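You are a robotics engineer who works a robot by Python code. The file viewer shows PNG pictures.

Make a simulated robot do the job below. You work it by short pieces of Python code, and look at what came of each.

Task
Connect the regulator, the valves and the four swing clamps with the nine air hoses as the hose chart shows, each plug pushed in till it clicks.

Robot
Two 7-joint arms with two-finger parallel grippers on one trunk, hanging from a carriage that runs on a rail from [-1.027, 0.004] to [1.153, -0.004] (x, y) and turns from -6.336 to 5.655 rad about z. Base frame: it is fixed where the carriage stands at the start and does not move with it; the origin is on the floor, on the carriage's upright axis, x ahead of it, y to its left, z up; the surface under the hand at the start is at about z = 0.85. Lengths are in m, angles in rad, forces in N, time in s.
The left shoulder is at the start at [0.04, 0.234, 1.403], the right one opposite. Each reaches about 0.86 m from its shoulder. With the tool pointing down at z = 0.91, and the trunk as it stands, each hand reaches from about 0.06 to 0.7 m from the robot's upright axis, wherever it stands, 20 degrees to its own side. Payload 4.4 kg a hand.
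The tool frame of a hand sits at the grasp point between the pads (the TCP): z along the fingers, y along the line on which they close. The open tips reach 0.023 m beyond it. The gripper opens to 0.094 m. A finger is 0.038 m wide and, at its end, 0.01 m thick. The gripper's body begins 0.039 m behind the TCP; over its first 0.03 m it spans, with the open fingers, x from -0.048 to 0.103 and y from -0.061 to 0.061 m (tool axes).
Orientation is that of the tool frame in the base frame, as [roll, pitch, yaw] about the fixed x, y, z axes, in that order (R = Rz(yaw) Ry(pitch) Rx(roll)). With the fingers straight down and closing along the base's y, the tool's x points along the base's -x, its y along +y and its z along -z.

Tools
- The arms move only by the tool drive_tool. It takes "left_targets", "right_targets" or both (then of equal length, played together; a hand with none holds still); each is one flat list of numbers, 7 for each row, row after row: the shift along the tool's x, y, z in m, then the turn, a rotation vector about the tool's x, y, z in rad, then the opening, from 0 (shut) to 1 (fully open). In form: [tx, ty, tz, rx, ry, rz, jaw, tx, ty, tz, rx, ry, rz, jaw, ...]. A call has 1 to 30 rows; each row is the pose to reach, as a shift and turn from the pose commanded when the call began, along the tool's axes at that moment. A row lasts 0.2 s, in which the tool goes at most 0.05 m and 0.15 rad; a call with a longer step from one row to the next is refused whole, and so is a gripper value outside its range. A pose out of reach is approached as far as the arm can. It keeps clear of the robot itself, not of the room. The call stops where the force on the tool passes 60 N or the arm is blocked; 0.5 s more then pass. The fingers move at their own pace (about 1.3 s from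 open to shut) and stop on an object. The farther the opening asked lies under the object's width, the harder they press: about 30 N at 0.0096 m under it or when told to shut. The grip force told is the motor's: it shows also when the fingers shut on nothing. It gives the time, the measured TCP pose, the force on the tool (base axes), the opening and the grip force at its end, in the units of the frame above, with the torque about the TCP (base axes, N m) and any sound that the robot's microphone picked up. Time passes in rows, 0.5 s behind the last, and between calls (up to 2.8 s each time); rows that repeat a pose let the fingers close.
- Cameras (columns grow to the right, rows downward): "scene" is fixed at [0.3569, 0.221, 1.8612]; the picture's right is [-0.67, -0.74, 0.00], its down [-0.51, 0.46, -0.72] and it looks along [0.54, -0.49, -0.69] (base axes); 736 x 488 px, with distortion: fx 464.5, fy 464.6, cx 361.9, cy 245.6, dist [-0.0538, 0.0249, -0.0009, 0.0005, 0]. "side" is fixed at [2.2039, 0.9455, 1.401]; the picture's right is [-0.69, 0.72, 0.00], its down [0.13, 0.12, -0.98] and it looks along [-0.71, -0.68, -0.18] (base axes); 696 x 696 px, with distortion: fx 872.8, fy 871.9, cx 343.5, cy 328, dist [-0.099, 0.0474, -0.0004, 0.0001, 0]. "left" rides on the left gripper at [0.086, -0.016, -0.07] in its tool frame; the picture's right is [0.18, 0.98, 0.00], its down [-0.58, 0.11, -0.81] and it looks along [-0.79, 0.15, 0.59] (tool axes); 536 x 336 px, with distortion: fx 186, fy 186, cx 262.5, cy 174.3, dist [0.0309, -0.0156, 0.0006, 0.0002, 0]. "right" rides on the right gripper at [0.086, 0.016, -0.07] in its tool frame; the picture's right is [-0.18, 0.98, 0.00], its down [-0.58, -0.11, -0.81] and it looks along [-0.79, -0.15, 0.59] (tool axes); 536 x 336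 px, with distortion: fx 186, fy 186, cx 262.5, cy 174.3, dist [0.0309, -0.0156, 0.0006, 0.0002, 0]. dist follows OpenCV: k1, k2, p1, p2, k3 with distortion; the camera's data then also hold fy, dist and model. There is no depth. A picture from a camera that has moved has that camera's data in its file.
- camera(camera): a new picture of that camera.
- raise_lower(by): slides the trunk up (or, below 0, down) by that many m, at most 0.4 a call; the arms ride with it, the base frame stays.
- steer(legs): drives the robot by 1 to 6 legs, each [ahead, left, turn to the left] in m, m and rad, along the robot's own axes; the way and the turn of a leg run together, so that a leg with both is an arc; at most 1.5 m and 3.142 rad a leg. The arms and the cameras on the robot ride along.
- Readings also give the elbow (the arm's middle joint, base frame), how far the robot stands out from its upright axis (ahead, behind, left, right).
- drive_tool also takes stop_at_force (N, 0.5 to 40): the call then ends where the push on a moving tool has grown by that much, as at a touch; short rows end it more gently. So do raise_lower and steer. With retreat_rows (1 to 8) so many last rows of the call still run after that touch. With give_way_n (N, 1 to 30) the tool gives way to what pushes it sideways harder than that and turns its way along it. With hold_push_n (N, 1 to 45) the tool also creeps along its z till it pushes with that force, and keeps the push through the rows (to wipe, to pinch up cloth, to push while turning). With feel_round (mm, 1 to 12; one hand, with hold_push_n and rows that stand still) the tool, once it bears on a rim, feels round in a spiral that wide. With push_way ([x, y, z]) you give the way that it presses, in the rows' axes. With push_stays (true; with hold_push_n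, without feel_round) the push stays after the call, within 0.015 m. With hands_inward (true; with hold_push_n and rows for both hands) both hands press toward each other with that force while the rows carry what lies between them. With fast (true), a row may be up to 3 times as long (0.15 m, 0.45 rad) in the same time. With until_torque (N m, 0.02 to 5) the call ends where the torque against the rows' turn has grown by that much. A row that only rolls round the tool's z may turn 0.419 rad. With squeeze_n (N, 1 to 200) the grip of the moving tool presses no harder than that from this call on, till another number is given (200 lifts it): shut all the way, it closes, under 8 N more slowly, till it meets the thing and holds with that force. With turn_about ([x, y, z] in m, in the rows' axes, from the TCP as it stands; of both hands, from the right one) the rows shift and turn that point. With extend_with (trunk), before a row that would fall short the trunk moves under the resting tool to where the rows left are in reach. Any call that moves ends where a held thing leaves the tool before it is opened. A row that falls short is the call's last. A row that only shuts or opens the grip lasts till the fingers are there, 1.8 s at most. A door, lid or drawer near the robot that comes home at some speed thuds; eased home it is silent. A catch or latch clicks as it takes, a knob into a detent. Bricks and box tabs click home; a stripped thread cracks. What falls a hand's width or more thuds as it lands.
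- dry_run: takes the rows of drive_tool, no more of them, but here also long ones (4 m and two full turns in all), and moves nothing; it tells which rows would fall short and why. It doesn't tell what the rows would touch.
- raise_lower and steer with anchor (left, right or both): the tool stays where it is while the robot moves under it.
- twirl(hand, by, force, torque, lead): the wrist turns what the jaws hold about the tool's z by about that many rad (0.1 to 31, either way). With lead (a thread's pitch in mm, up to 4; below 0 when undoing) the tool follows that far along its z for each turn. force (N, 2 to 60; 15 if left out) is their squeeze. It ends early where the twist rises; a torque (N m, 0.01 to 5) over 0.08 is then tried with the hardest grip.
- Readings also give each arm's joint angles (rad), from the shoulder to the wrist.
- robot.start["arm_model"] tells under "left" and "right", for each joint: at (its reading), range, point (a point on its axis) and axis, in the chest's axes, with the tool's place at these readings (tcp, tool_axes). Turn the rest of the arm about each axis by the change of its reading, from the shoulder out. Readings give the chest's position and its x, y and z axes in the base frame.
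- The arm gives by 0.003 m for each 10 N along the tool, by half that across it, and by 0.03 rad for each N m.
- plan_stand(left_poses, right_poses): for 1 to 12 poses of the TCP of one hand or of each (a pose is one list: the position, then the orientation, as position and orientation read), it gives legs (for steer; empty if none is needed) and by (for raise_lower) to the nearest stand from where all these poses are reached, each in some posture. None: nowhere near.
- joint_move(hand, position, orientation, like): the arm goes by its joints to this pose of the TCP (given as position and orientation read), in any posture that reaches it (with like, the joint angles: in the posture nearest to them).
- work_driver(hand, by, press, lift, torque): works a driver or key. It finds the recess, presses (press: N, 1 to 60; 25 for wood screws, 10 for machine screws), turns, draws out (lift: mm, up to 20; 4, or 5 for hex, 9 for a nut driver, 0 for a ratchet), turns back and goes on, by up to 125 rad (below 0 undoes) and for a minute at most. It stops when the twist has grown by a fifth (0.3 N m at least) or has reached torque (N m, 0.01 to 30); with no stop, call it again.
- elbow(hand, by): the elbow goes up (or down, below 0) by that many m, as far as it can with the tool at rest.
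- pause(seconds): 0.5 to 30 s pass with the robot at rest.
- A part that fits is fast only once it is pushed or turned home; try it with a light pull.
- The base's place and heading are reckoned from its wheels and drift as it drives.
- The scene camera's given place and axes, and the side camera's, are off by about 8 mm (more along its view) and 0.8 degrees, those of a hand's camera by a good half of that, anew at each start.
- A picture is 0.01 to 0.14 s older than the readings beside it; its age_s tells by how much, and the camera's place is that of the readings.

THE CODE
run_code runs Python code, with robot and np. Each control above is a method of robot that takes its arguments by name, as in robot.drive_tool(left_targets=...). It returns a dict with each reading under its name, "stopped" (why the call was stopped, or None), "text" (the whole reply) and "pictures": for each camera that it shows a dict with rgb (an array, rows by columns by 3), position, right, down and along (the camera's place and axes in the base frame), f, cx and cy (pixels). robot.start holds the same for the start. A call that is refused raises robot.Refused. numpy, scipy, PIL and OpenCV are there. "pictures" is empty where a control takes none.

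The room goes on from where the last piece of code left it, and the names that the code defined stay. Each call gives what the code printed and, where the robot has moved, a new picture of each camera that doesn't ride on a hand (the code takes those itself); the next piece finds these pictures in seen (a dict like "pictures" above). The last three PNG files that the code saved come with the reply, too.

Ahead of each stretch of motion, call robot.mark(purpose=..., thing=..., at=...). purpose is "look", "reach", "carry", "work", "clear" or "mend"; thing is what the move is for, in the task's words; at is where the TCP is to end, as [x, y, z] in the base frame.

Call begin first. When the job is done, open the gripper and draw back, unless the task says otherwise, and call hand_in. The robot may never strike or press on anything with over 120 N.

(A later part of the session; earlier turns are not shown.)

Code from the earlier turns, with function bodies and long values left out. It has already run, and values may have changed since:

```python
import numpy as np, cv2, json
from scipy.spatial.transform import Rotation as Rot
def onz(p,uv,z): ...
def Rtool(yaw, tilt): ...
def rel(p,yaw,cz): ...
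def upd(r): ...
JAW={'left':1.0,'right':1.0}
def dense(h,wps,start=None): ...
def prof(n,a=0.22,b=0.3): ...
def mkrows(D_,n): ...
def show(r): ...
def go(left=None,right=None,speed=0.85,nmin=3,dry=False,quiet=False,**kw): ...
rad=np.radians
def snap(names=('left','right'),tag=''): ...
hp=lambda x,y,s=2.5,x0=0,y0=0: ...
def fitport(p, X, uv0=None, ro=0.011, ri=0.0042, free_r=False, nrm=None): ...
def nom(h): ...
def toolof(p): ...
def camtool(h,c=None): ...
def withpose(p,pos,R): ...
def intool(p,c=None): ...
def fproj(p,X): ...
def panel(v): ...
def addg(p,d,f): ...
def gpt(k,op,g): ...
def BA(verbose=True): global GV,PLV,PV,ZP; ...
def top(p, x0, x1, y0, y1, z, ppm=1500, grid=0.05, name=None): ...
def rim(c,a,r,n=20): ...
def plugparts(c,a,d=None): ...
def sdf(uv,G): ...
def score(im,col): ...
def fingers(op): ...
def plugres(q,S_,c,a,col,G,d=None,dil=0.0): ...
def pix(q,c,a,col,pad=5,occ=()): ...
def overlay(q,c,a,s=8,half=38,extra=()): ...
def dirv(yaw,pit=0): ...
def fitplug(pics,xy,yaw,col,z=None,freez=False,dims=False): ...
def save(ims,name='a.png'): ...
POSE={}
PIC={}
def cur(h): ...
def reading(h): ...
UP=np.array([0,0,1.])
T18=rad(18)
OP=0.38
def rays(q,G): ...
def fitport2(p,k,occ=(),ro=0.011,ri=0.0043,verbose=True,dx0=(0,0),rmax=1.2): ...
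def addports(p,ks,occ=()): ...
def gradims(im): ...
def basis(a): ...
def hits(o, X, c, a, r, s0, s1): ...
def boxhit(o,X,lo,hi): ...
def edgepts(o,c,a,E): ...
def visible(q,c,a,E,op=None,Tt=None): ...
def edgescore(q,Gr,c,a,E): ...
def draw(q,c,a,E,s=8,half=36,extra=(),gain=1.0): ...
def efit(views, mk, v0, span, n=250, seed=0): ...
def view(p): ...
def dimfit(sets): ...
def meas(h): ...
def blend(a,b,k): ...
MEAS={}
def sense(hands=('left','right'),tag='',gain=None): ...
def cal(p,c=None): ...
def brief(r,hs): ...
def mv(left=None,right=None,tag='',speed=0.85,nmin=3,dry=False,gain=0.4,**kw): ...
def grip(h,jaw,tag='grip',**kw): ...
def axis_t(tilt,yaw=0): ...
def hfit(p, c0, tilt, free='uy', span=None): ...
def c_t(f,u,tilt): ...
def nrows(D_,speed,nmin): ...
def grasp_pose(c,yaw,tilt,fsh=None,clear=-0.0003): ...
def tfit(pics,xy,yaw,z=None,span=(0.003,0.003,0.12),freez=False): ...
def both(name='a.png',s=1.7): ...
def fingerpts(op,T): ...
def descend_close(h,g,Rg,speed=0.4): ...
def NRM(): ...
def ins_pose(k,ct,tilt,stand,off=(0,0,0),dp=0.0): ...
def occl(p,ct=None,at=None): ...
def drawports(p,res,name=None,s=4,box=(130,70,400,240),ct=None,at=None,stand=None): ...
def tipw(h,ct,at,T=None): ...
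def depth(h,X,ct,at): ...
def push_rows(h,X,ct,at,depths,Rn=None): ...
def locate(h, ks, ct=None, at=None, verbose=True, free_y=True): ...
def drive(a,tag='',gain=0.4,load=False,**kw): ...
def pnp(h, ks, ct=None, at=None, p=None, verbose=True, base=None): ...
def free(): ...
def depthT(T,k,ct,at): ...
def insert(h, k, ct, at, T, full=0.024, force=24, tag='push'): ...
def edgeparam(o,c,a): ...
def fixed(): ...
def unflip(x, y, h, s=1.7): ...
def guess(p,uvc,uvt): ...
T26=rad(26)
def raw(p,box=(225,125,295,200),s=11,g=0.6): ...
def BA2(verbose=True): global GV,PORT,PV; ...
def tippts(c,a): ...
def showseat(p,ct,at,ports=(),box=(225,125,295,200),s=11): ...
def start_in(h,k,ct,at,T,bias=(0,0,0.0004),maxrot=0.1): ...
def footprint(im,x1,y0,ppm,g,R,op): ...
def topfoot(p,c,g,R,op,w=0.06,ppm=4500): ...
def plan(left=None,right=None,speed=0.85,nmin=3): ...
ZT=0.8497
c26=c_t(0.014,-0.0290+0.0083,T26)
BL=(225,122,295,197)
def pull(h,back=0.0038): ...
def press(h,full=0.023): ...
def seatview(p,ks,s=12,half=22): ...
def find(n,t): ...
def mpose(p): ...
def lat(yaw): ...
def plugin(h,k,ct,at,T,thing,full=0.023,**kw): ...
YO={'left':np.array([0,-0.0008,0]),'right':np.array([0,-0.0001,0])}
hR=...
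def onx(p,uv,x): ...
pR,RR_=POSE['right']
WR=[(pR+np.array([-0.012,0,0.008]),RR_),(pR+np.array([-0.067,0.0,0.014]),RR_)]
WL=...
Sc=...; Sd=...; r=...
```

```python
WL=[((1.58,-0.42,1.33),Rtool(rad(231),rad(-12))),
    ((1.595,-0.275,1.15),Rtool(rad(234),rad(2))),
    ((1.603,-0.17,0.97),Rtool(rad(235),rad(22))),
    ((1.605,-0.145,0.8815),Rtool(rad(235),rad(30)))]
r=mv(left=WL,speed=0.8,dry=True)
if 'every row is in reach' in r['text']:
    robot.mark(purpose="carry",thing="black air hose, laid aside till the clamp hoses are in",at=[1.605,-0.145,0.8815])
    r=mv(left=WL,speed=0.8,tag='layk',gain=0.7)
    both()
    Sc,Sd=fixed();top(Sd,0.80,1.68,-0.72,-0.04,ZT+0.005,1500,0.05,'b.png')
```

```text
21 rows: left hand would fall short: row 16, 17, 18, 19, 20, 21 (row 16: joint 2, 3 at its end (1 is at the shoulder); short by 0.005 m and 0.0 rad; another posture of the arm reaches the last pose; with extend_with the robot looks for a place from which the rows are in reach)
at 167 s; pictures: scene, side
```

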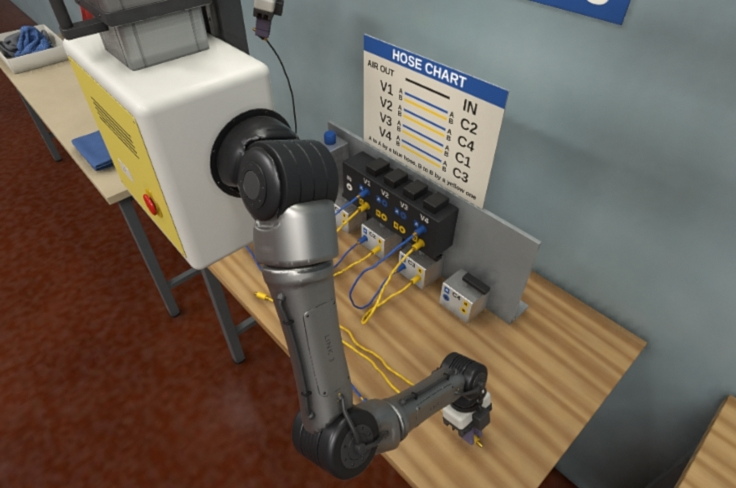

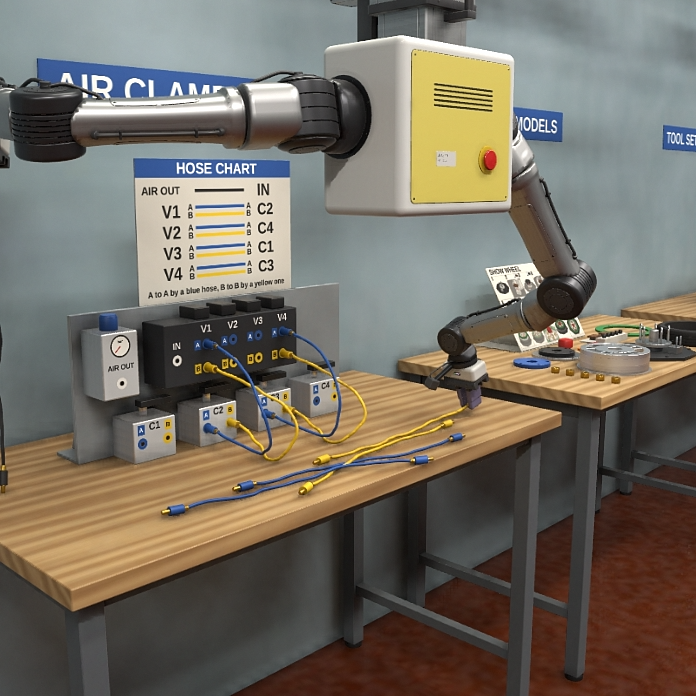

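```python
am=robot.start['arm_model']['left']
print(am if not isinstance(am,dict) else {k:v for k,v in am.items()})
def layW(x,y,yaw,t=30):
    return [((1.575,-0.42,1.33),Rtool(rad(231),rad(-12))),
    (((1.575+x)/2,(y-0.41)/2,1.15),Rtool(rad((231+yaw)/2+2),rad(2))),
    ((x,y-0.025,0.97),Rtool(rad(yaw),rad(t-8))),
    ((x,y,0.8815),Rtool(rad(yaw),rad(t)))]
for x,y,yaw in[(1.57,-0.15,245),(1.55,-0.15,250),(1.53,-0.15,255),(1.57,-0.18,245),(1.52,-0.16,260)]:
    print(x,y,yaw,end=' ');mv(left=layW(x,y,yaw),speed=0.8,dry=True)
```

```text
{'at': [0.38432, -0.13299, -0.39444, 1.5797, 0.03334, -1.98461, 0.42761], 'range': [[-1.15192, 2.96706], [-0.40143, 2.56563], [-2.56563, 2.56563], [0.03491, 2.51327], [-2.86234, 2.86234], [-2.00713, 2.00713], [-3.00197, 3.00197]], 'point': [[0.04, 0.1614, 0.0], [0.04, 0.2344, 0.0], [0.0818, 0.2195, -0.1032], [0.2054, 0.1728, -0.3318], [0.304, 0.129, -0.3186], [0.4885, 0.045, -0.2297], [0.4885, 0.045, -0.2847]], 'axis': [[0.0, -1.0, 0.0], [0.927, 0.0, 0.375], [-0.3717, 0.1326, 0.9188], [-0.4021, -0.9151, -0.0306], [-0.8334, 0.3797, -0.4016], [-0.4145, -0.91, -0.0001], [0.0005, -0.0004, 1.0]], 'slides': [False, False, False, False, False, False, False], 'tcp': [0.4884, 0.045, -0.3917], 'tool_axes': [[-1.0, -0.0002, 0.0005], [-0.0002, 1.0, 0.0004], [-0.0005, 0.0004, -1.0]]}
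1.57 -0.15 245 21 rows: left hand would fall short: row 15 (row 15: joint 3 at its end (1 is at the shoulder); short by 0.006 m and 0.017 rad; another posture of the arm reaches the last pose; with extend_with the robot looks for a place from which the rows are in reach)
1.55 -0.15 250 21 rows: every row is in reach
1.53 -0.15 255 21 rows: every row is in reach
1.57 -0.18 245 20 rows: left hand would fall short: row 15 (row 15: the arm can't take that pose from this posture; short by 0.031 m and 0.052 rad; another posture of the arm reaches the last pose; with extend_with the robot looks for a place from which the rows are in reach)
1.52 -0.16 260 21 rows: every row is in reach
at 167 s; pictures: scene, side
```

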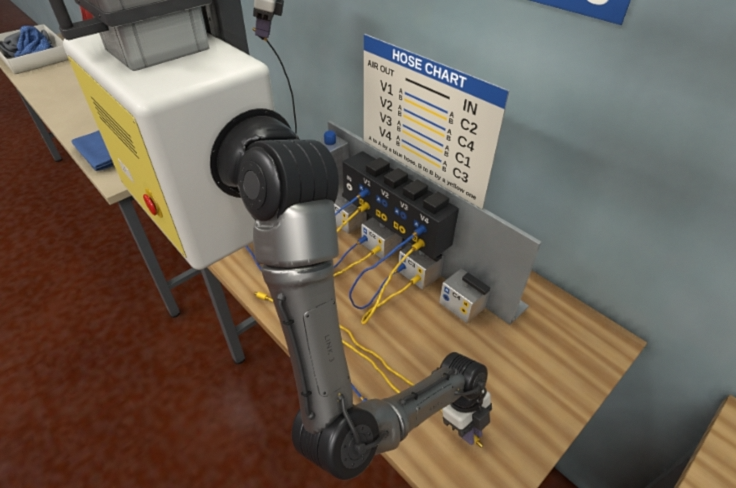

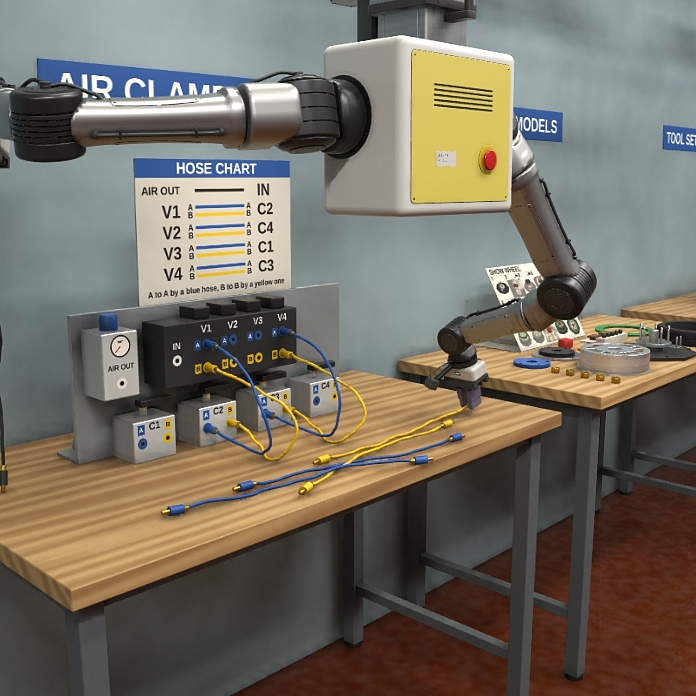

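```python
def longdry(**hw):
    a={}
    for h,W in hw.items():
        p0,R0=POSE[h];rows=[]
        for w in W: rows.append(list(R0.T@(np.array(w[0])-p0))+list(Rot.from_matrix(R0.T@w[1]).as_rotvec())+[JAW[h]])
        a[h+'_targets']=rows
    N=max(len(v) for v in a.values())
    a={k:[float(x) for r in v+[v[-1]]*(N-len(v)) for x in r] for k,v in a.items()}
    r=robot.dry_run(**a);print(r['text']);return r
def layW(x,y,yaw,t=30):
    return [((1.565,-0.44,1.31),Rtool(rad(234),rad(2))),
    ((1.555,-0.30,1.11),Rtool(rad(243),rad(20))),
    ((x,y-0.03,0.955),Rtool(rad(yaw),rad(t-2))),
    ((x,y,0.8815),Rtool(rad(yaw),rad(t)))]
nxt=[((1.50,-0.16,0.98),Rtool(rad(262),T26)),((1.25,-0.2,1.05),Rtool(rad(310),T26)),((1.017,-0.231,0.925),Rtool(rad(0),T26)),((1.017,-0.231,0.879),Rtool(rad(0),T26)),((1.03,-0.25,1.05),Rtool(rad(-45),T26)),((1.045,-0.44,1.04),Rtool(rad(-90),T26))]
for x,y,yaw in[(1.58,-0.145,243),(1.56,-0.145,248),(1.54,-0.145,252)]:
    print(x,y,yaw,end=' ');mv(left=layW(x,y,yaw),speed=0.8,dry=True);longdry(left=layW(x,y,yaw)+nxt)
```

```text
1.58 -0.145 243 21 rows: every row is in reach
left hand would fall short: row 6, 7 (row 6: joint 3, 5 at its end (1 is at the shoulder); short by 0.12 m and 0.384 rad; another posture of the arm reaches the last pose; with extend_with the robot looks for a place from which the rows are in reach)
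1.56 -0.145 248 21 rows: left hand would fall short: row 14 (row 14: joint 3 at its end (1 is at the shoulder); short by 0.007 m and 0.0 rad; another posture of the arm reaches the last pose; with extend_with the robot looks for a place from which the rows are in reach)
left hand would fall short: row 3 (row 3: joint 3 at its end (1 is at the shoulder); short by 0.093 m and 0.07 rad; another posture of the arm reaches the last pose; with extend_with the robot looks for a place from which the rows are in reach)
1.54 -0.145 252 21 rows: every row is in reach
every row is in reach
at 167 s; pictures: scene, side
```

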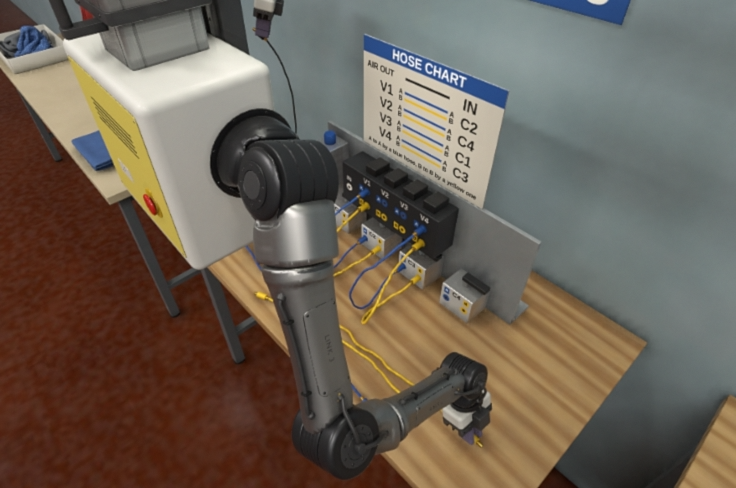

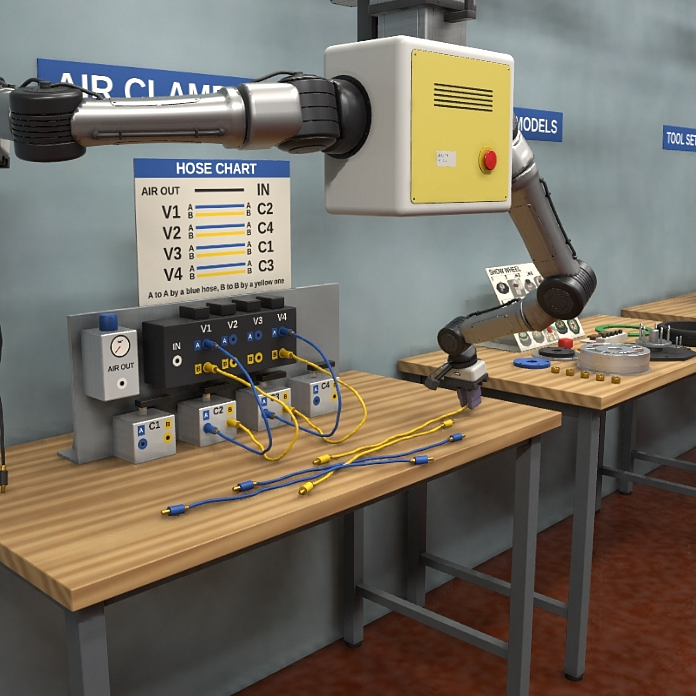

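```python
def layW(dx=0,x=1.52,y=-0.145,yaw=260,t=30):
    return [((1.53+dx,-0.475,1.345),Rtool(rad(243),rad(3))),
    ((1.505+dx,-0.33,1.13),Rtool(rad(255),rad(22))),
    ((x-0.005+dx,y-0.035,0.955),Rtool(rad(yaw),rad(t-1))),
    ((x+dx,y,0.8815),Rtool(rad(yaw),rad(t)))]
for dx in(-0.02,0,0.02,0.04):
    print(dx,end=' ');mv(left=layW(dx),speed=0.8,dry=True);longdry(left=layW(dx)+nxt)
```

```text
-0.02 23 rows: every row is in reach
every row is in reach
0 23 rows: every row is in reach
every row is in reach
0.02 23 rows: every row is in reach
every row is in reach
0.04 23 rows: every row is in reach
every row is in reach
at 167 s; pictures: scene, side
```

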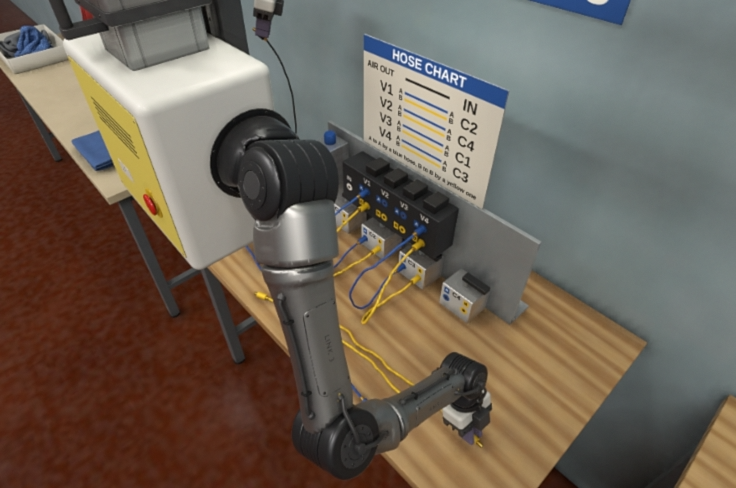

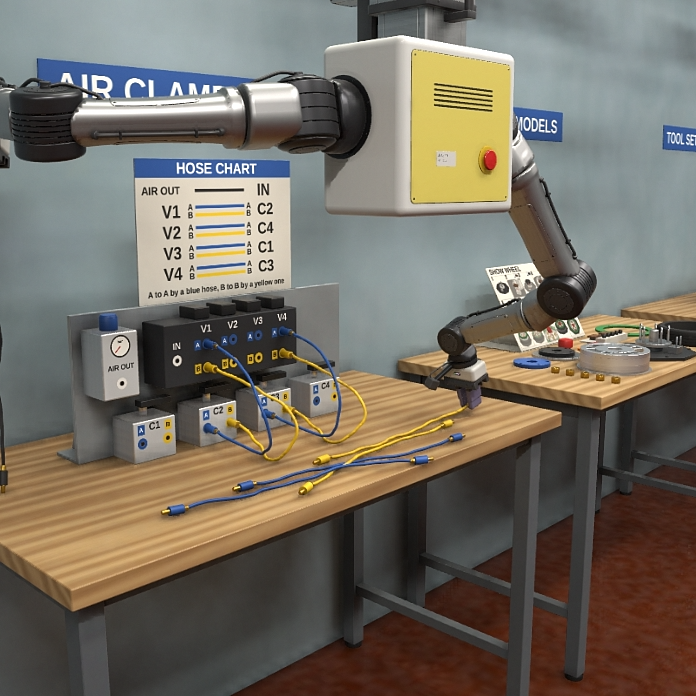

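```python
WL=layW(0.005,x=1.525,y=-0.14,yaw=258)
robot.mark(purpose="carry",thing="black air hose, laid aside till the clamp hoses are in",at=list(map(float,WL[-1][0])))
r=mv(left=WL,speed=0.8,tag='layk',gain=0.7)
both()
Sc,Sd=fixed();top(Sd,0.80,1.68,-0.72,-0.04,ZT+0.005,1500,0.05,'b.png')
```

```text
t=171.7 stopped=None
 left: F=[-0.2, 0.2, -0.8] T=[0.0, -0.03, 0.0] open=0.0148 g=29.5 q=[0.37, 1.2, -2.06, 1.48, -1.25, -0.65, 2.72]
  left at [ 1.5308 -0.1383  0.8829] off cmd mm [0.8 1.7 1.4] mrad [3.3 0.3 1. ]
at 172 s; pictures: scene, side, a.png, b.png
```

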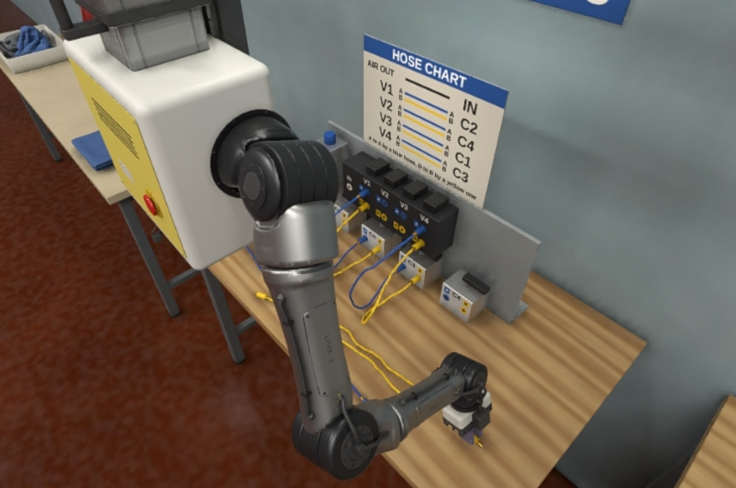

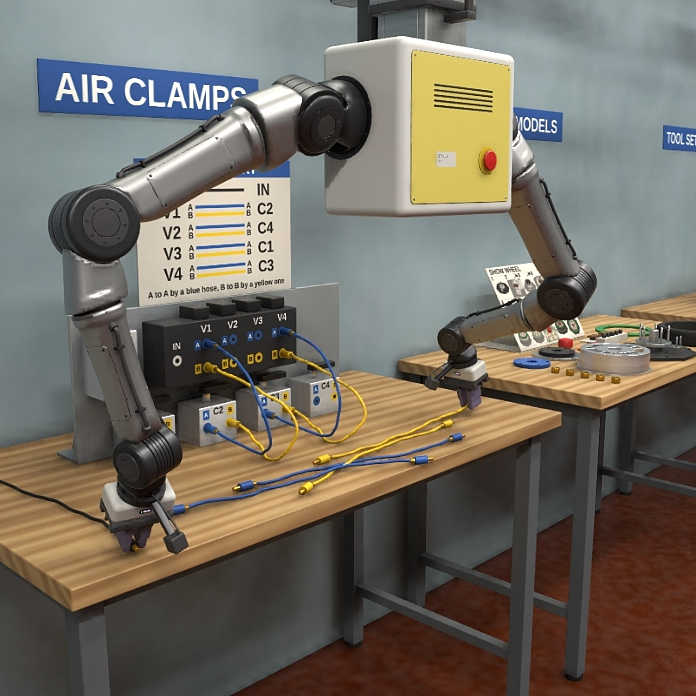

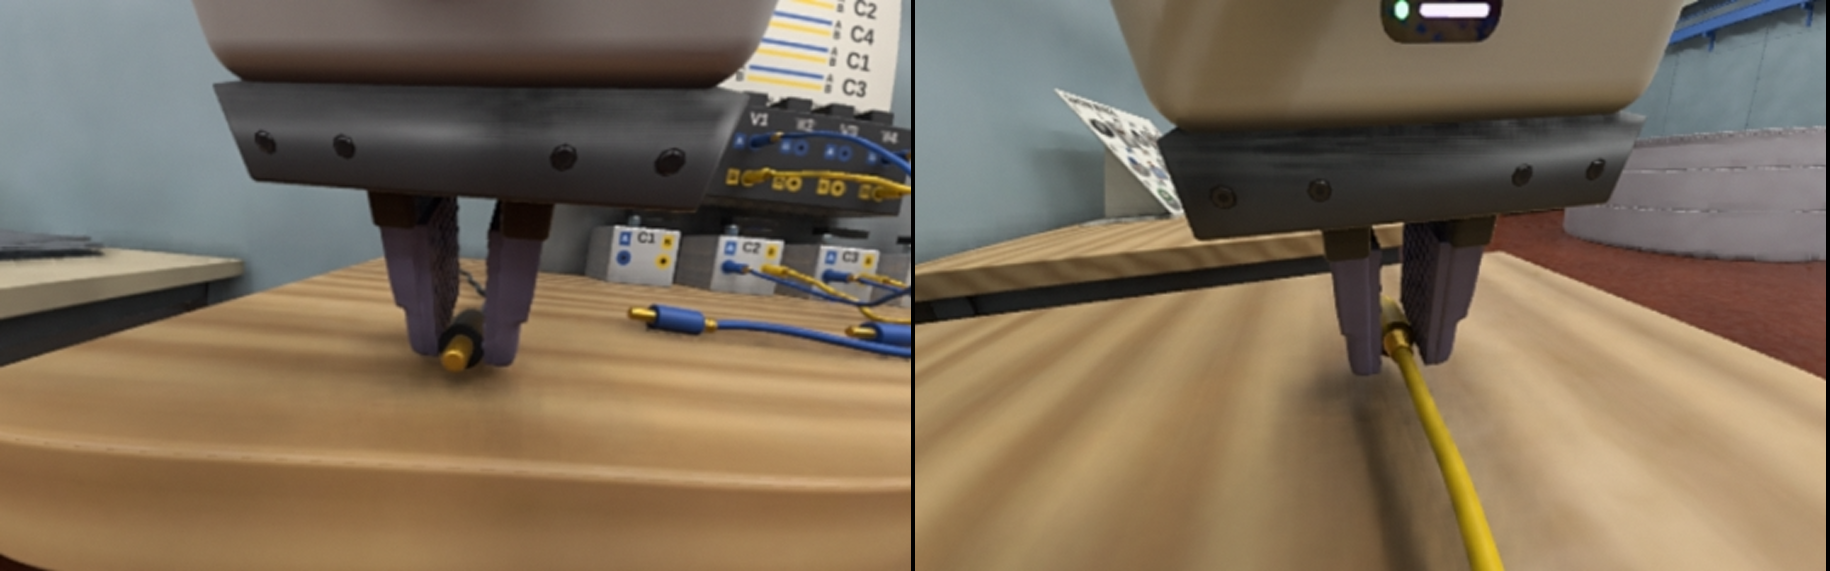

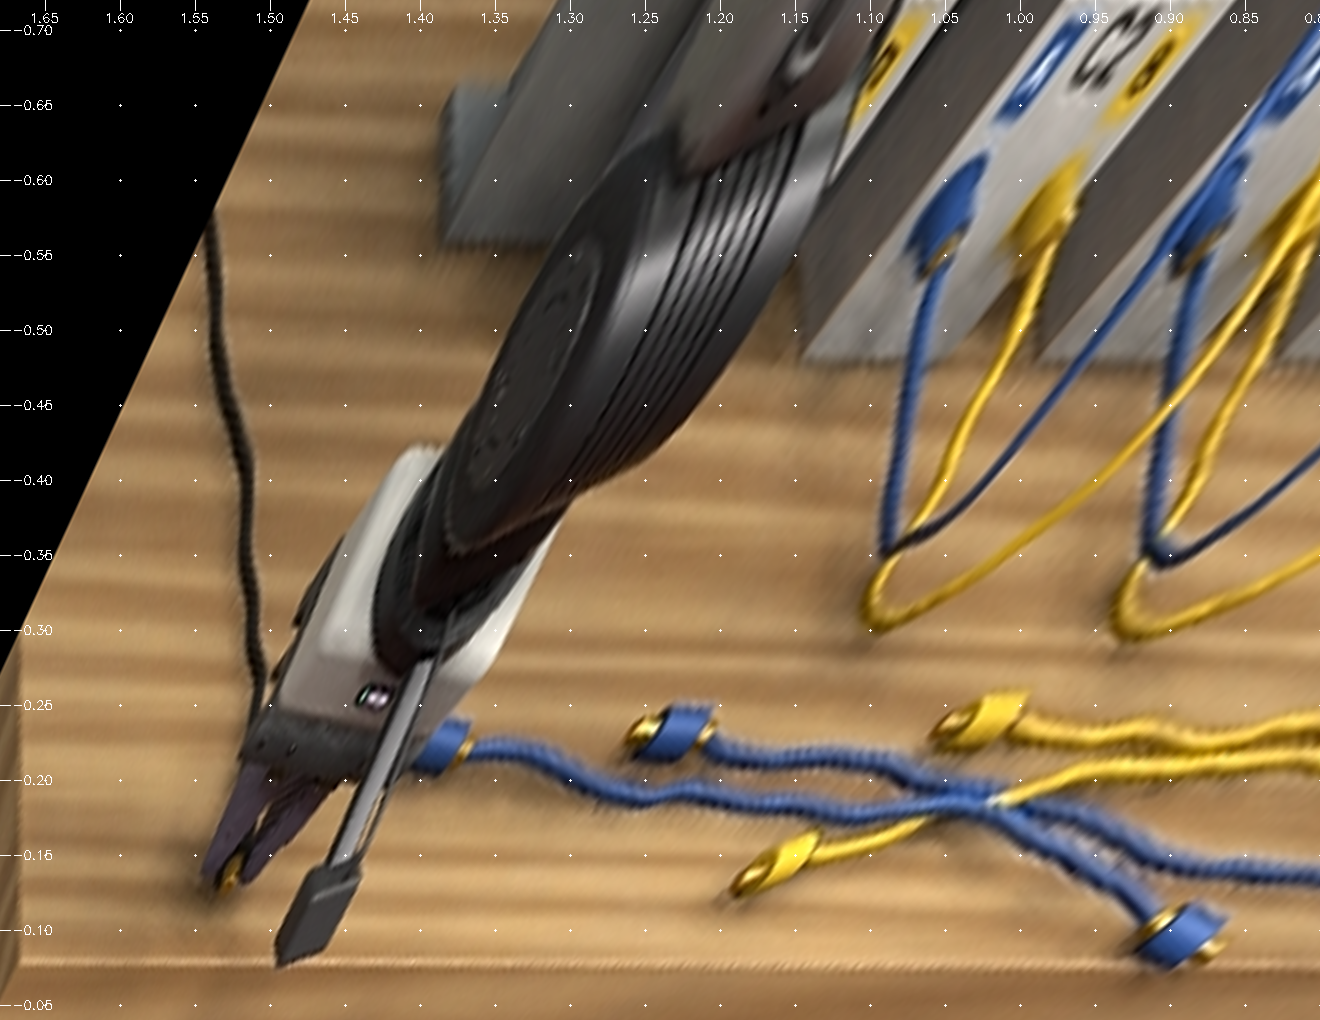

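```python
cg=np.array([1.033,-0.229,0]);yg=rad(-2)
g,Rg=grasp_pose(cg,yg,T26,fsh=0.027)
p0,R0=POSE['left']
JAW['left']=OP;DELAY={'left':1}
WL=[(p0+np.array([0,0,0.045]),R0),((1.42,-0.17,1.02),Rtool(rad(280),T26)),((1.20,-0.17,1.05),Rtool(rad(325),T26)),((1.04,-0.185,1.0),Rtool(rad(355),T26),0.33),(g+UP*0.045,Rg,0.33)]
r=mv(left=WL,speed=0.85,dry=True)
longdry(left=WL+[(g,Rg)]+nxt[-2:])
```

```text
24 rows: every row is in reach
every row is in reach
at 172 s; pictures: scene, side
```

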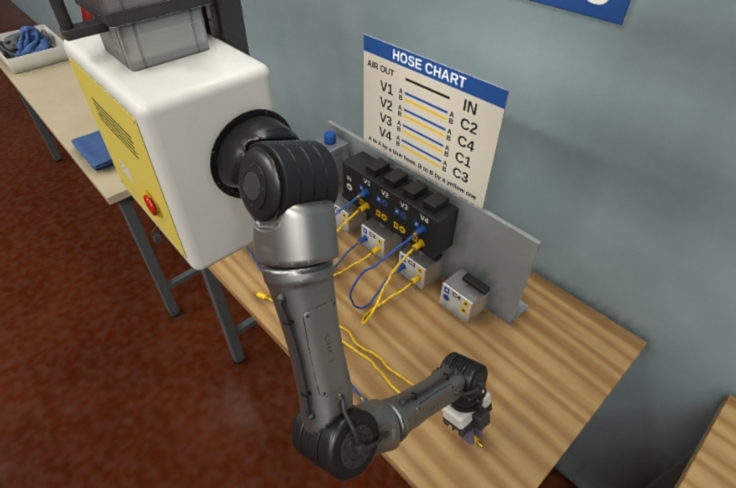

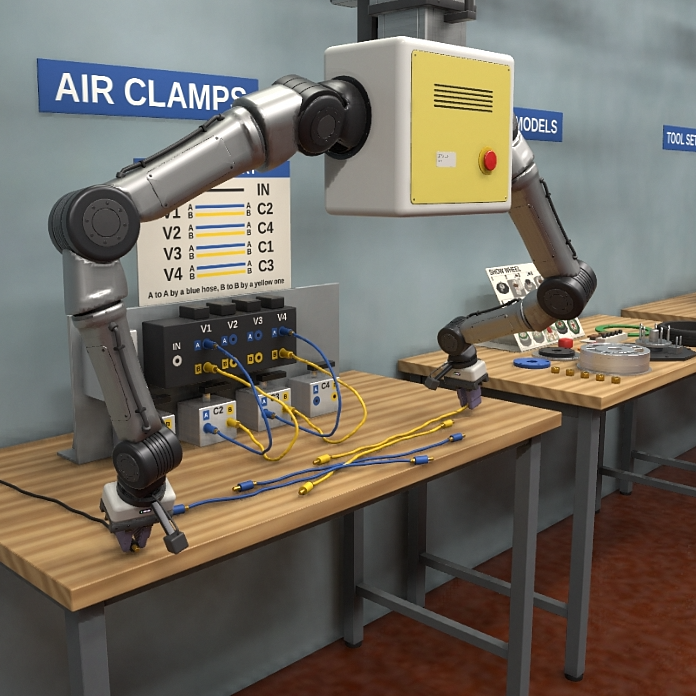

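```python
robot.mark(purpose="reach",thing="yellow air hose, plug for V2 B",at=list(map(float,g)))
r=mv(left=WL,speed=0.85,tag='pre',gain=0.7);DELAY={}
print(r['left_elbow'] if 'left_elbow' in r else [k for k in r])
both()
Sc,Sd=fixed();top(Sd,0.80,1.68,-0.72,-0.04,ZT+0.005,1500,0.05,'b.png')
```

```text
t=179.3 stopped=None
 left: F=[0.2, 0.0, 0.9] T=[0.01, -0.02, -0.02] open=0.0316 g=0.0 q=[-0.19, -0.16, -0.74, 1.49, -0.59, -1.76, 2.28]
  left at [ 1.0192 -0.2287  0.9242] off cmd mm [ 0.2 -0.2  0.8] mrad [-0.2 -1.2 -4.3]
[1.1741, 0.001, 1.136]
at 179 s; pictures: scene, side, a.png, b.png
```

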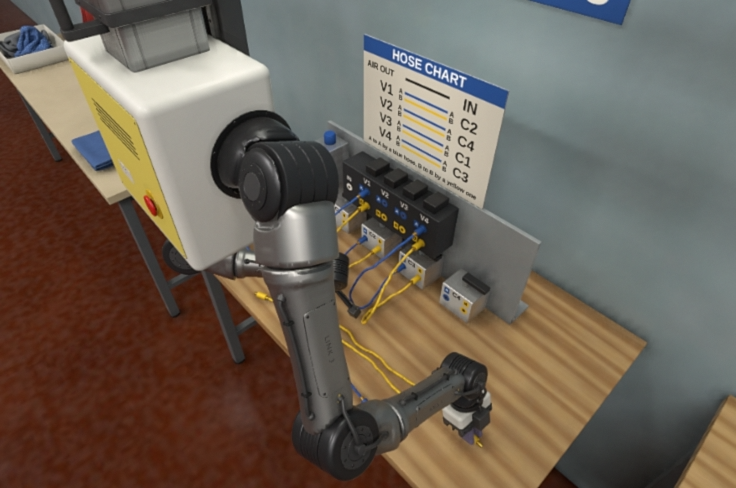

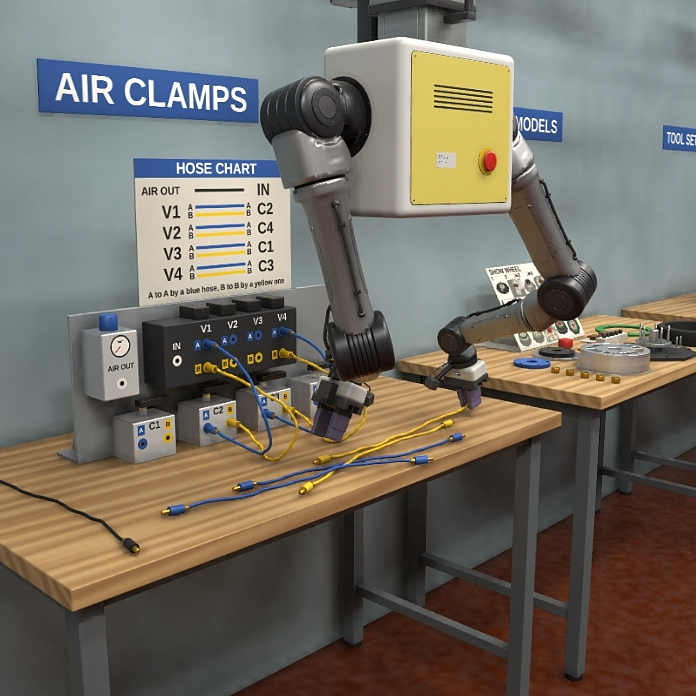

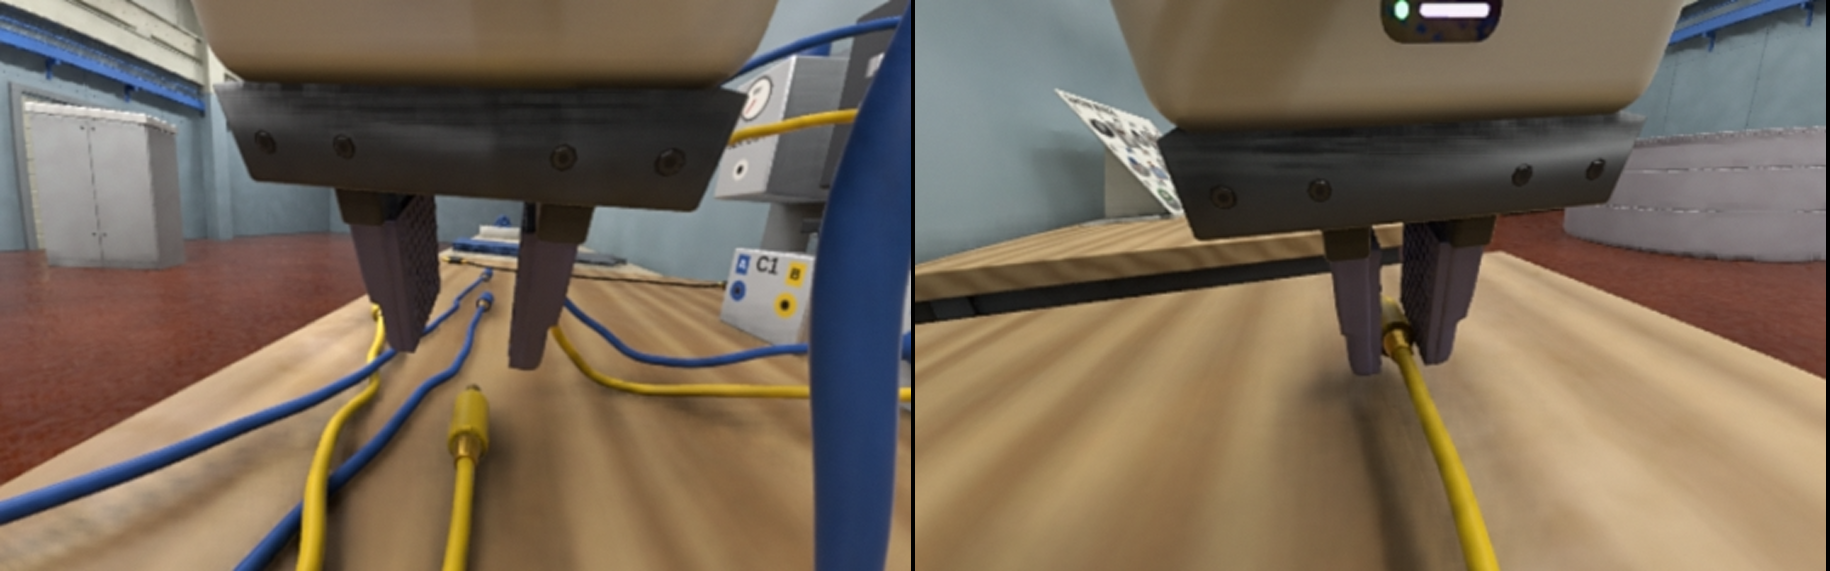

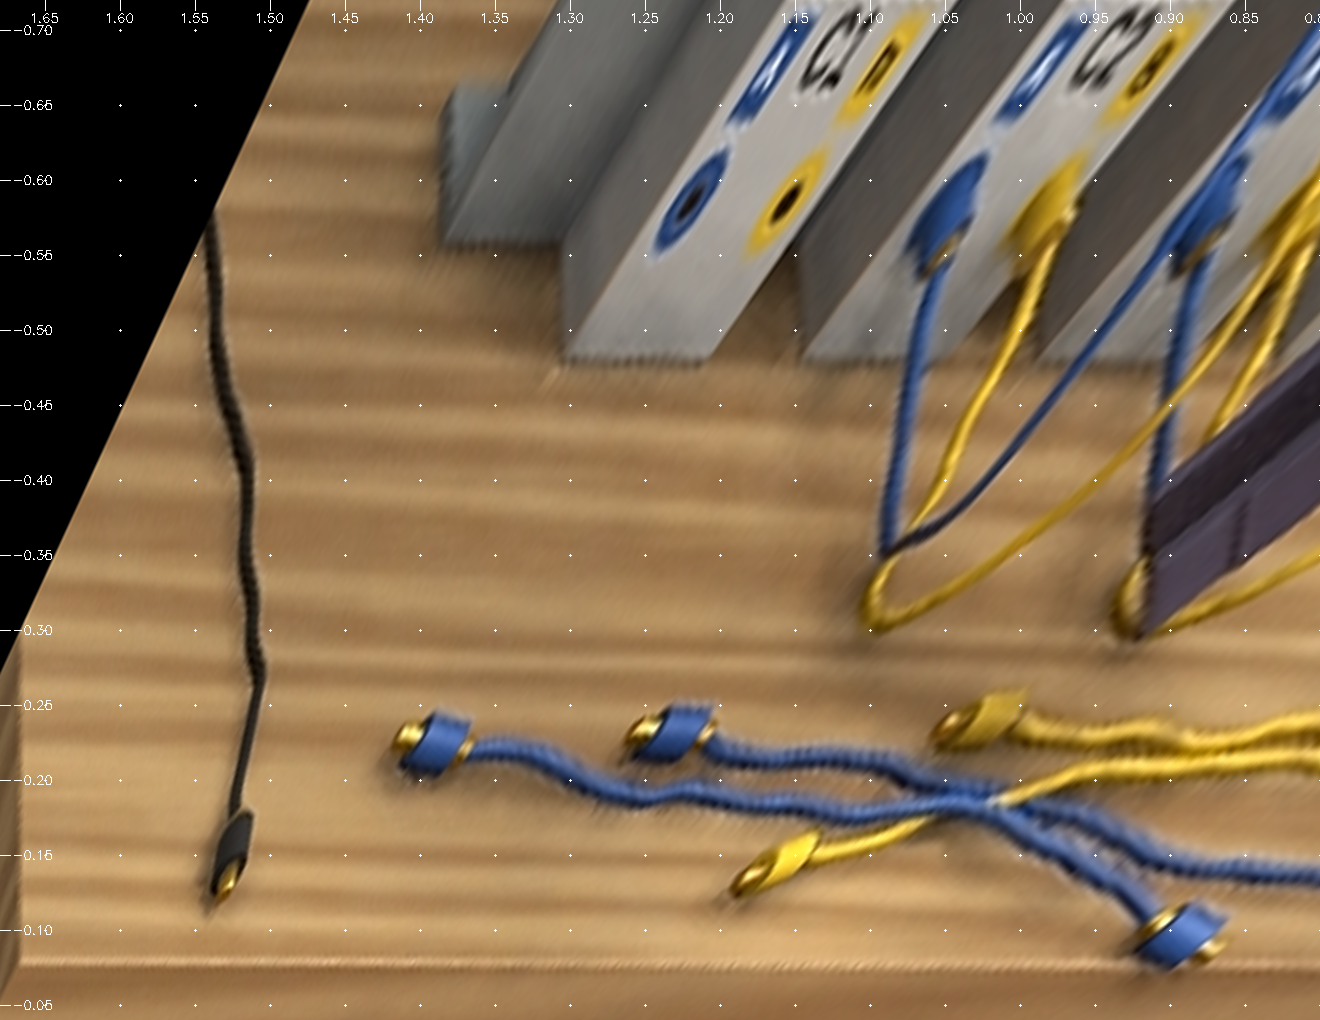

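```python
p=PIC['left'];cg,yg=guess(p,unflip(469,420,'left'),unflip(473,388,'left'));print(cg,np.degrees(yg))
c,yw,ims=tfit([p],cg[:2],yg,span=(0.005,0.003,0.15))
g,Rg=grasp_pose(c,yw,T26,fsh=0.027);print(g)
save([topfoot(p,c,g,Rg,0.0316)]+list(ims),'a.png')
```

```text
[ 1.0341 -0.2324  0.8577] 2.060676327454818
plug [ 1.0315 -0.2327  0.8577] yaw 3.4 score 0.619
[ 1.0175 -0.2335  0.8784]
at 179 s; pictures: a.png
```

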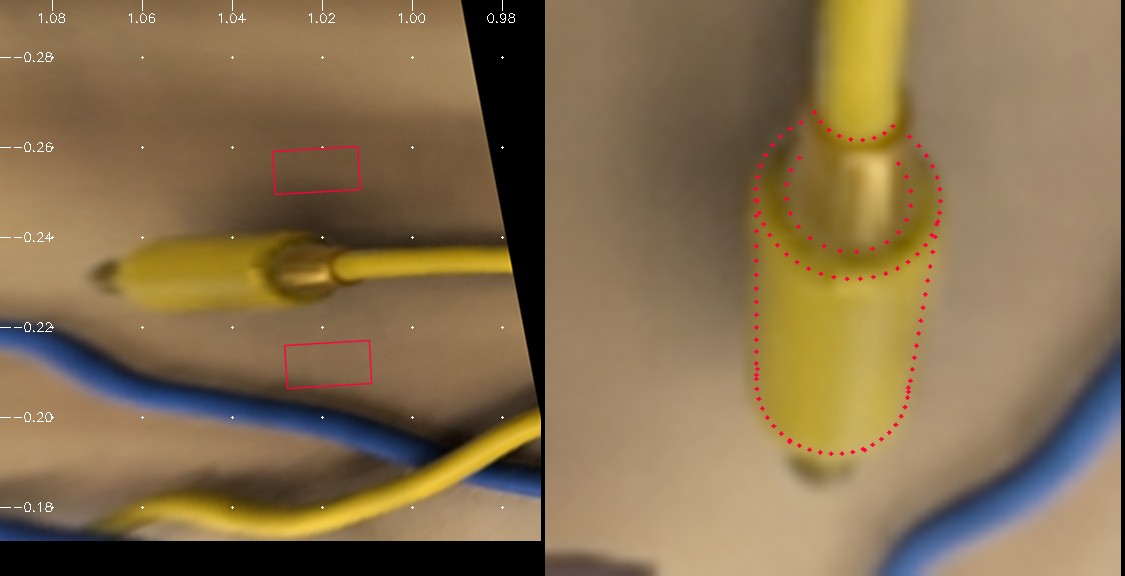

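```python
g,Rg=grasp_pose(c,rad(1.5),T26,fsh=0.027)
robot.mark(purpose="reach",thing="yellow air hose, plug for V2 B",at=list(map(float,g)))
r=descend_close('left',g,Rg);gripL=PIC['left']
both()
hL=hfit(gripL,c26+YO['left'],T26,'up')
save([raw(gripL,BL,8)]+list(hL[2]),'b.png')
print(MEAS['left'][1].T@(c-MEAS['left'][0]),hL[0])
```

```text
t=181.2 stopped=None
 left: F=[-0.9, -0.2, -0.1] T=[-0.05, -0.01, -0.03] open=0.0143 g=29.7 q=[-0.12, -0.17, -0.74, 1.3, -0.51, -1.66, 2.42]
  left at [ 1.0171 -0.2325  0.8787] off cmd mm [-0.3  0.6  0.3] mrad [5.2 2.2 5. ]
 in hand {'u': 0.29, 'p': 1.48} score 0.637
[-0.0037 -0.0007  0.0251] [-0.0036 -0.0008  0.0245]
at 181 s; pictures: scene, side, a.png, b.png
```

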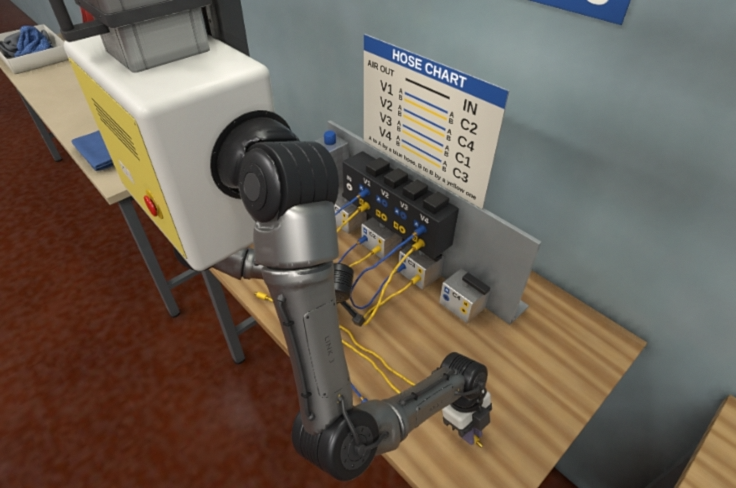

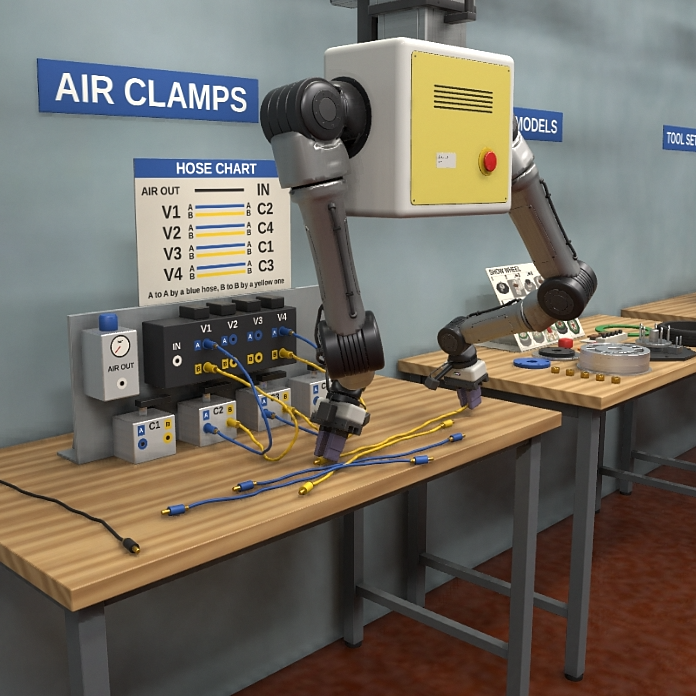

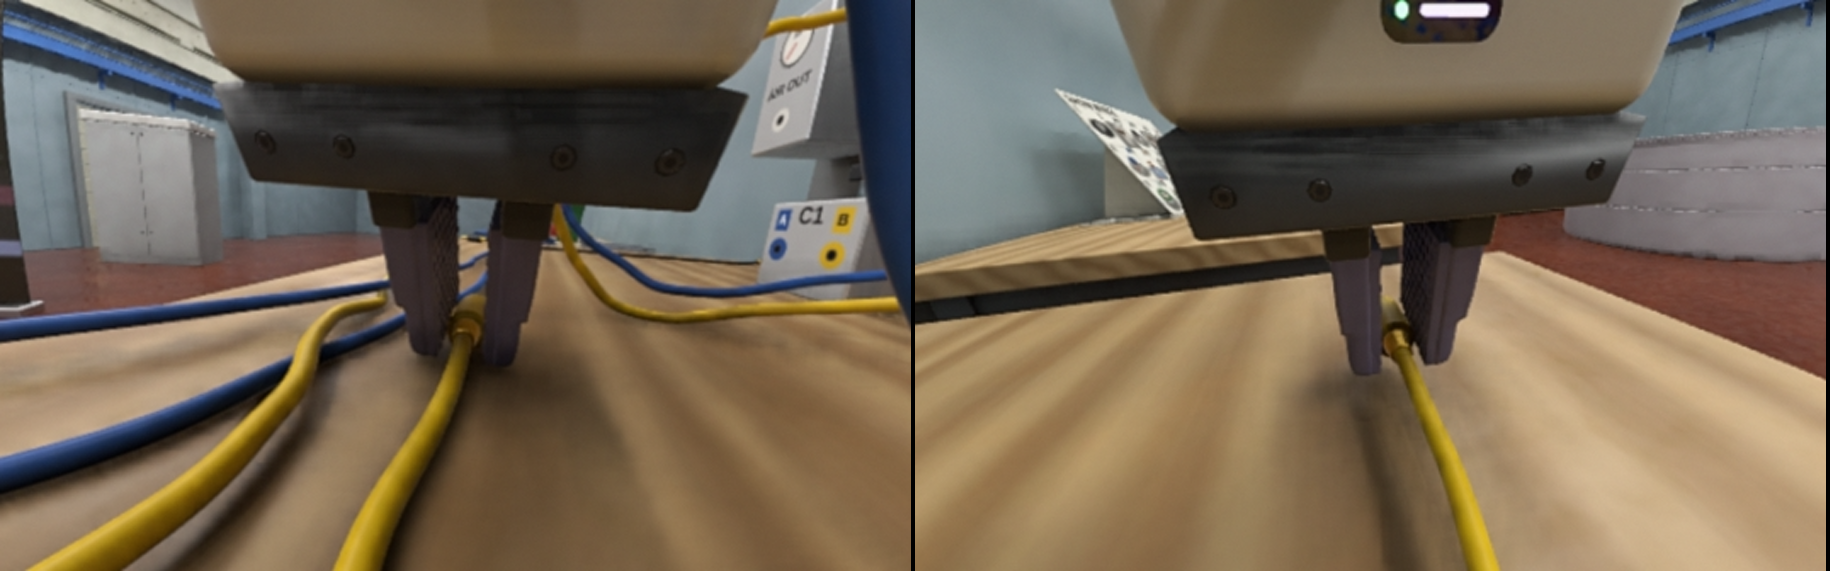

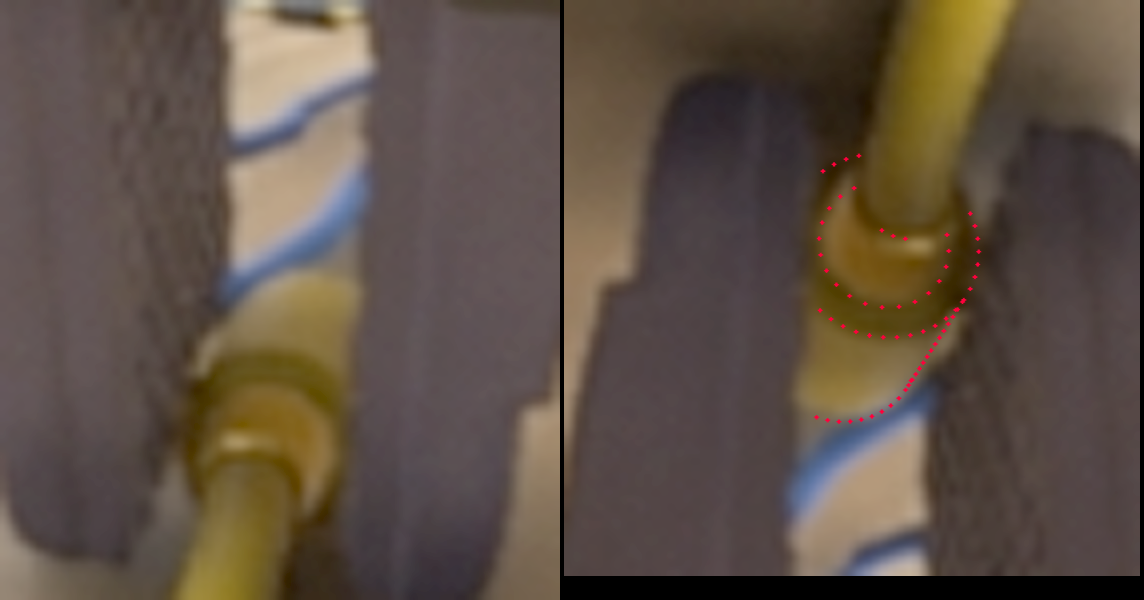

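```python
ctL,atL=c26+YO['left'],axis_t(T26)
ctR,atR=hR[0],hR[1]
def chk(WL,WR,speed):
    a=plan(WL,WR,speed);out=[]
    for i in range(len(a['left_targets'])//7):
        P=[]
        for h,ct in(('left',ctL),('right',ctR)):
            v=np.array(a[h+'_targets'][7*i:7*i+7]);p,R=POSE[h];P.append(p+R@v[:3]+R@Rot.from_rotvec(v[3:6]).as_matrix()@ct)
        out.append((np.round(P[0],2).tolist(),np.round(P[1],2).tolist(),round(float(np.linalg.norm(P[0]-P[1])),3)))
    for o in out[::2]+[out[-1]]: print(o)
sL=ins_pose('V2B',ctL,T26,0.016);sR=ins_pose('C4B',ctR,T18+rad(1.4),0.016,dp=-rad(0))
print(sL[0],sR[0],np.degrees(np.arcsin(atR[2])))
pL,RL=POSE['left'];pR,RR_=POSE['right']
WL=[(pL+np.array([0,0.012,0.06]),RL),((1.015,-0.215,1.06),Rtool(rad(-20),T26)),((1.035,-0.28,1.14),Rtool(rad(-65),T26)),((1.045,-0.385,1.11),Rtool(rad(-90),T26)),(sL[0]+np.array([0,0.008,0.012]),sL[1]),sL]
WR=[(pR+np.array([0.015,0.005,0.06]),RR_),((0.585,-0.235,1.06),Rtool(rad(198),T18)),((0.67,-0.29,1.12),Rtool(rad(242),T18)),((0.73,-0.385,1.04),Rtool(rad(268),T18)),(sR[0]+np.array([0,0.008,0.02]),sR[1]),sR]
sp={'left':0.72,'right':0.85}
chk(WL,WR,sp);mv(left=WL,right=WR,speed=sp,dry=True)
```

```text
[ 1.0461 -0.4328  1.0395] [ 0.7402 -0.4327  0.9099] 19.45553472094867
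([1.03, -0.23, 0.87], [0.52, -0.24, 0.88], 0.513)
([1.03, -0.22, 0.9], [0.53, -0.24, 0.93], 0.503)
([1.03, -0.22, 0.96], [0.55, -0.24, 0.99], 0.483)
([1.03, -0.22, 1.02], [0.57, -0.24, 1.04], 0.457)
([1.03, -0.22, 1.05], [0.6, -0.25, 1.07], 0.428)
([1.03, -0.24, 1.08], [0.63, -0.27, 1.09], 0.403)
([1.04, -0.26, 1.11], [0.66, -0.3, 1.1], 0.377)
([1.04, -0.28, 1.12], [0.69, -0.34, 1.08], 0.352)
([1.04, -0.32, 1.12], [0.73, -0.39, 1.03], 0.335)
([1.04, -0.36, 1.1], [0.74, -0.42, 0.97], 0.339)
([1.04, -0.41, 1.08], [0.74, -0.43, 0.92], 0.343)
([1.05, -0.43, 1.04], [0.74, -0.44, 0.9], 0.34)
([1.05, -0.44, 1.02], [0.74, -0.45, 0.89], 0.334)
([1.05, -0.45, 1.02], [0.74, -0.45, 0.89], 0.332)
26 rows: every row is in reach
at 181 s; pictures: scene, side
```

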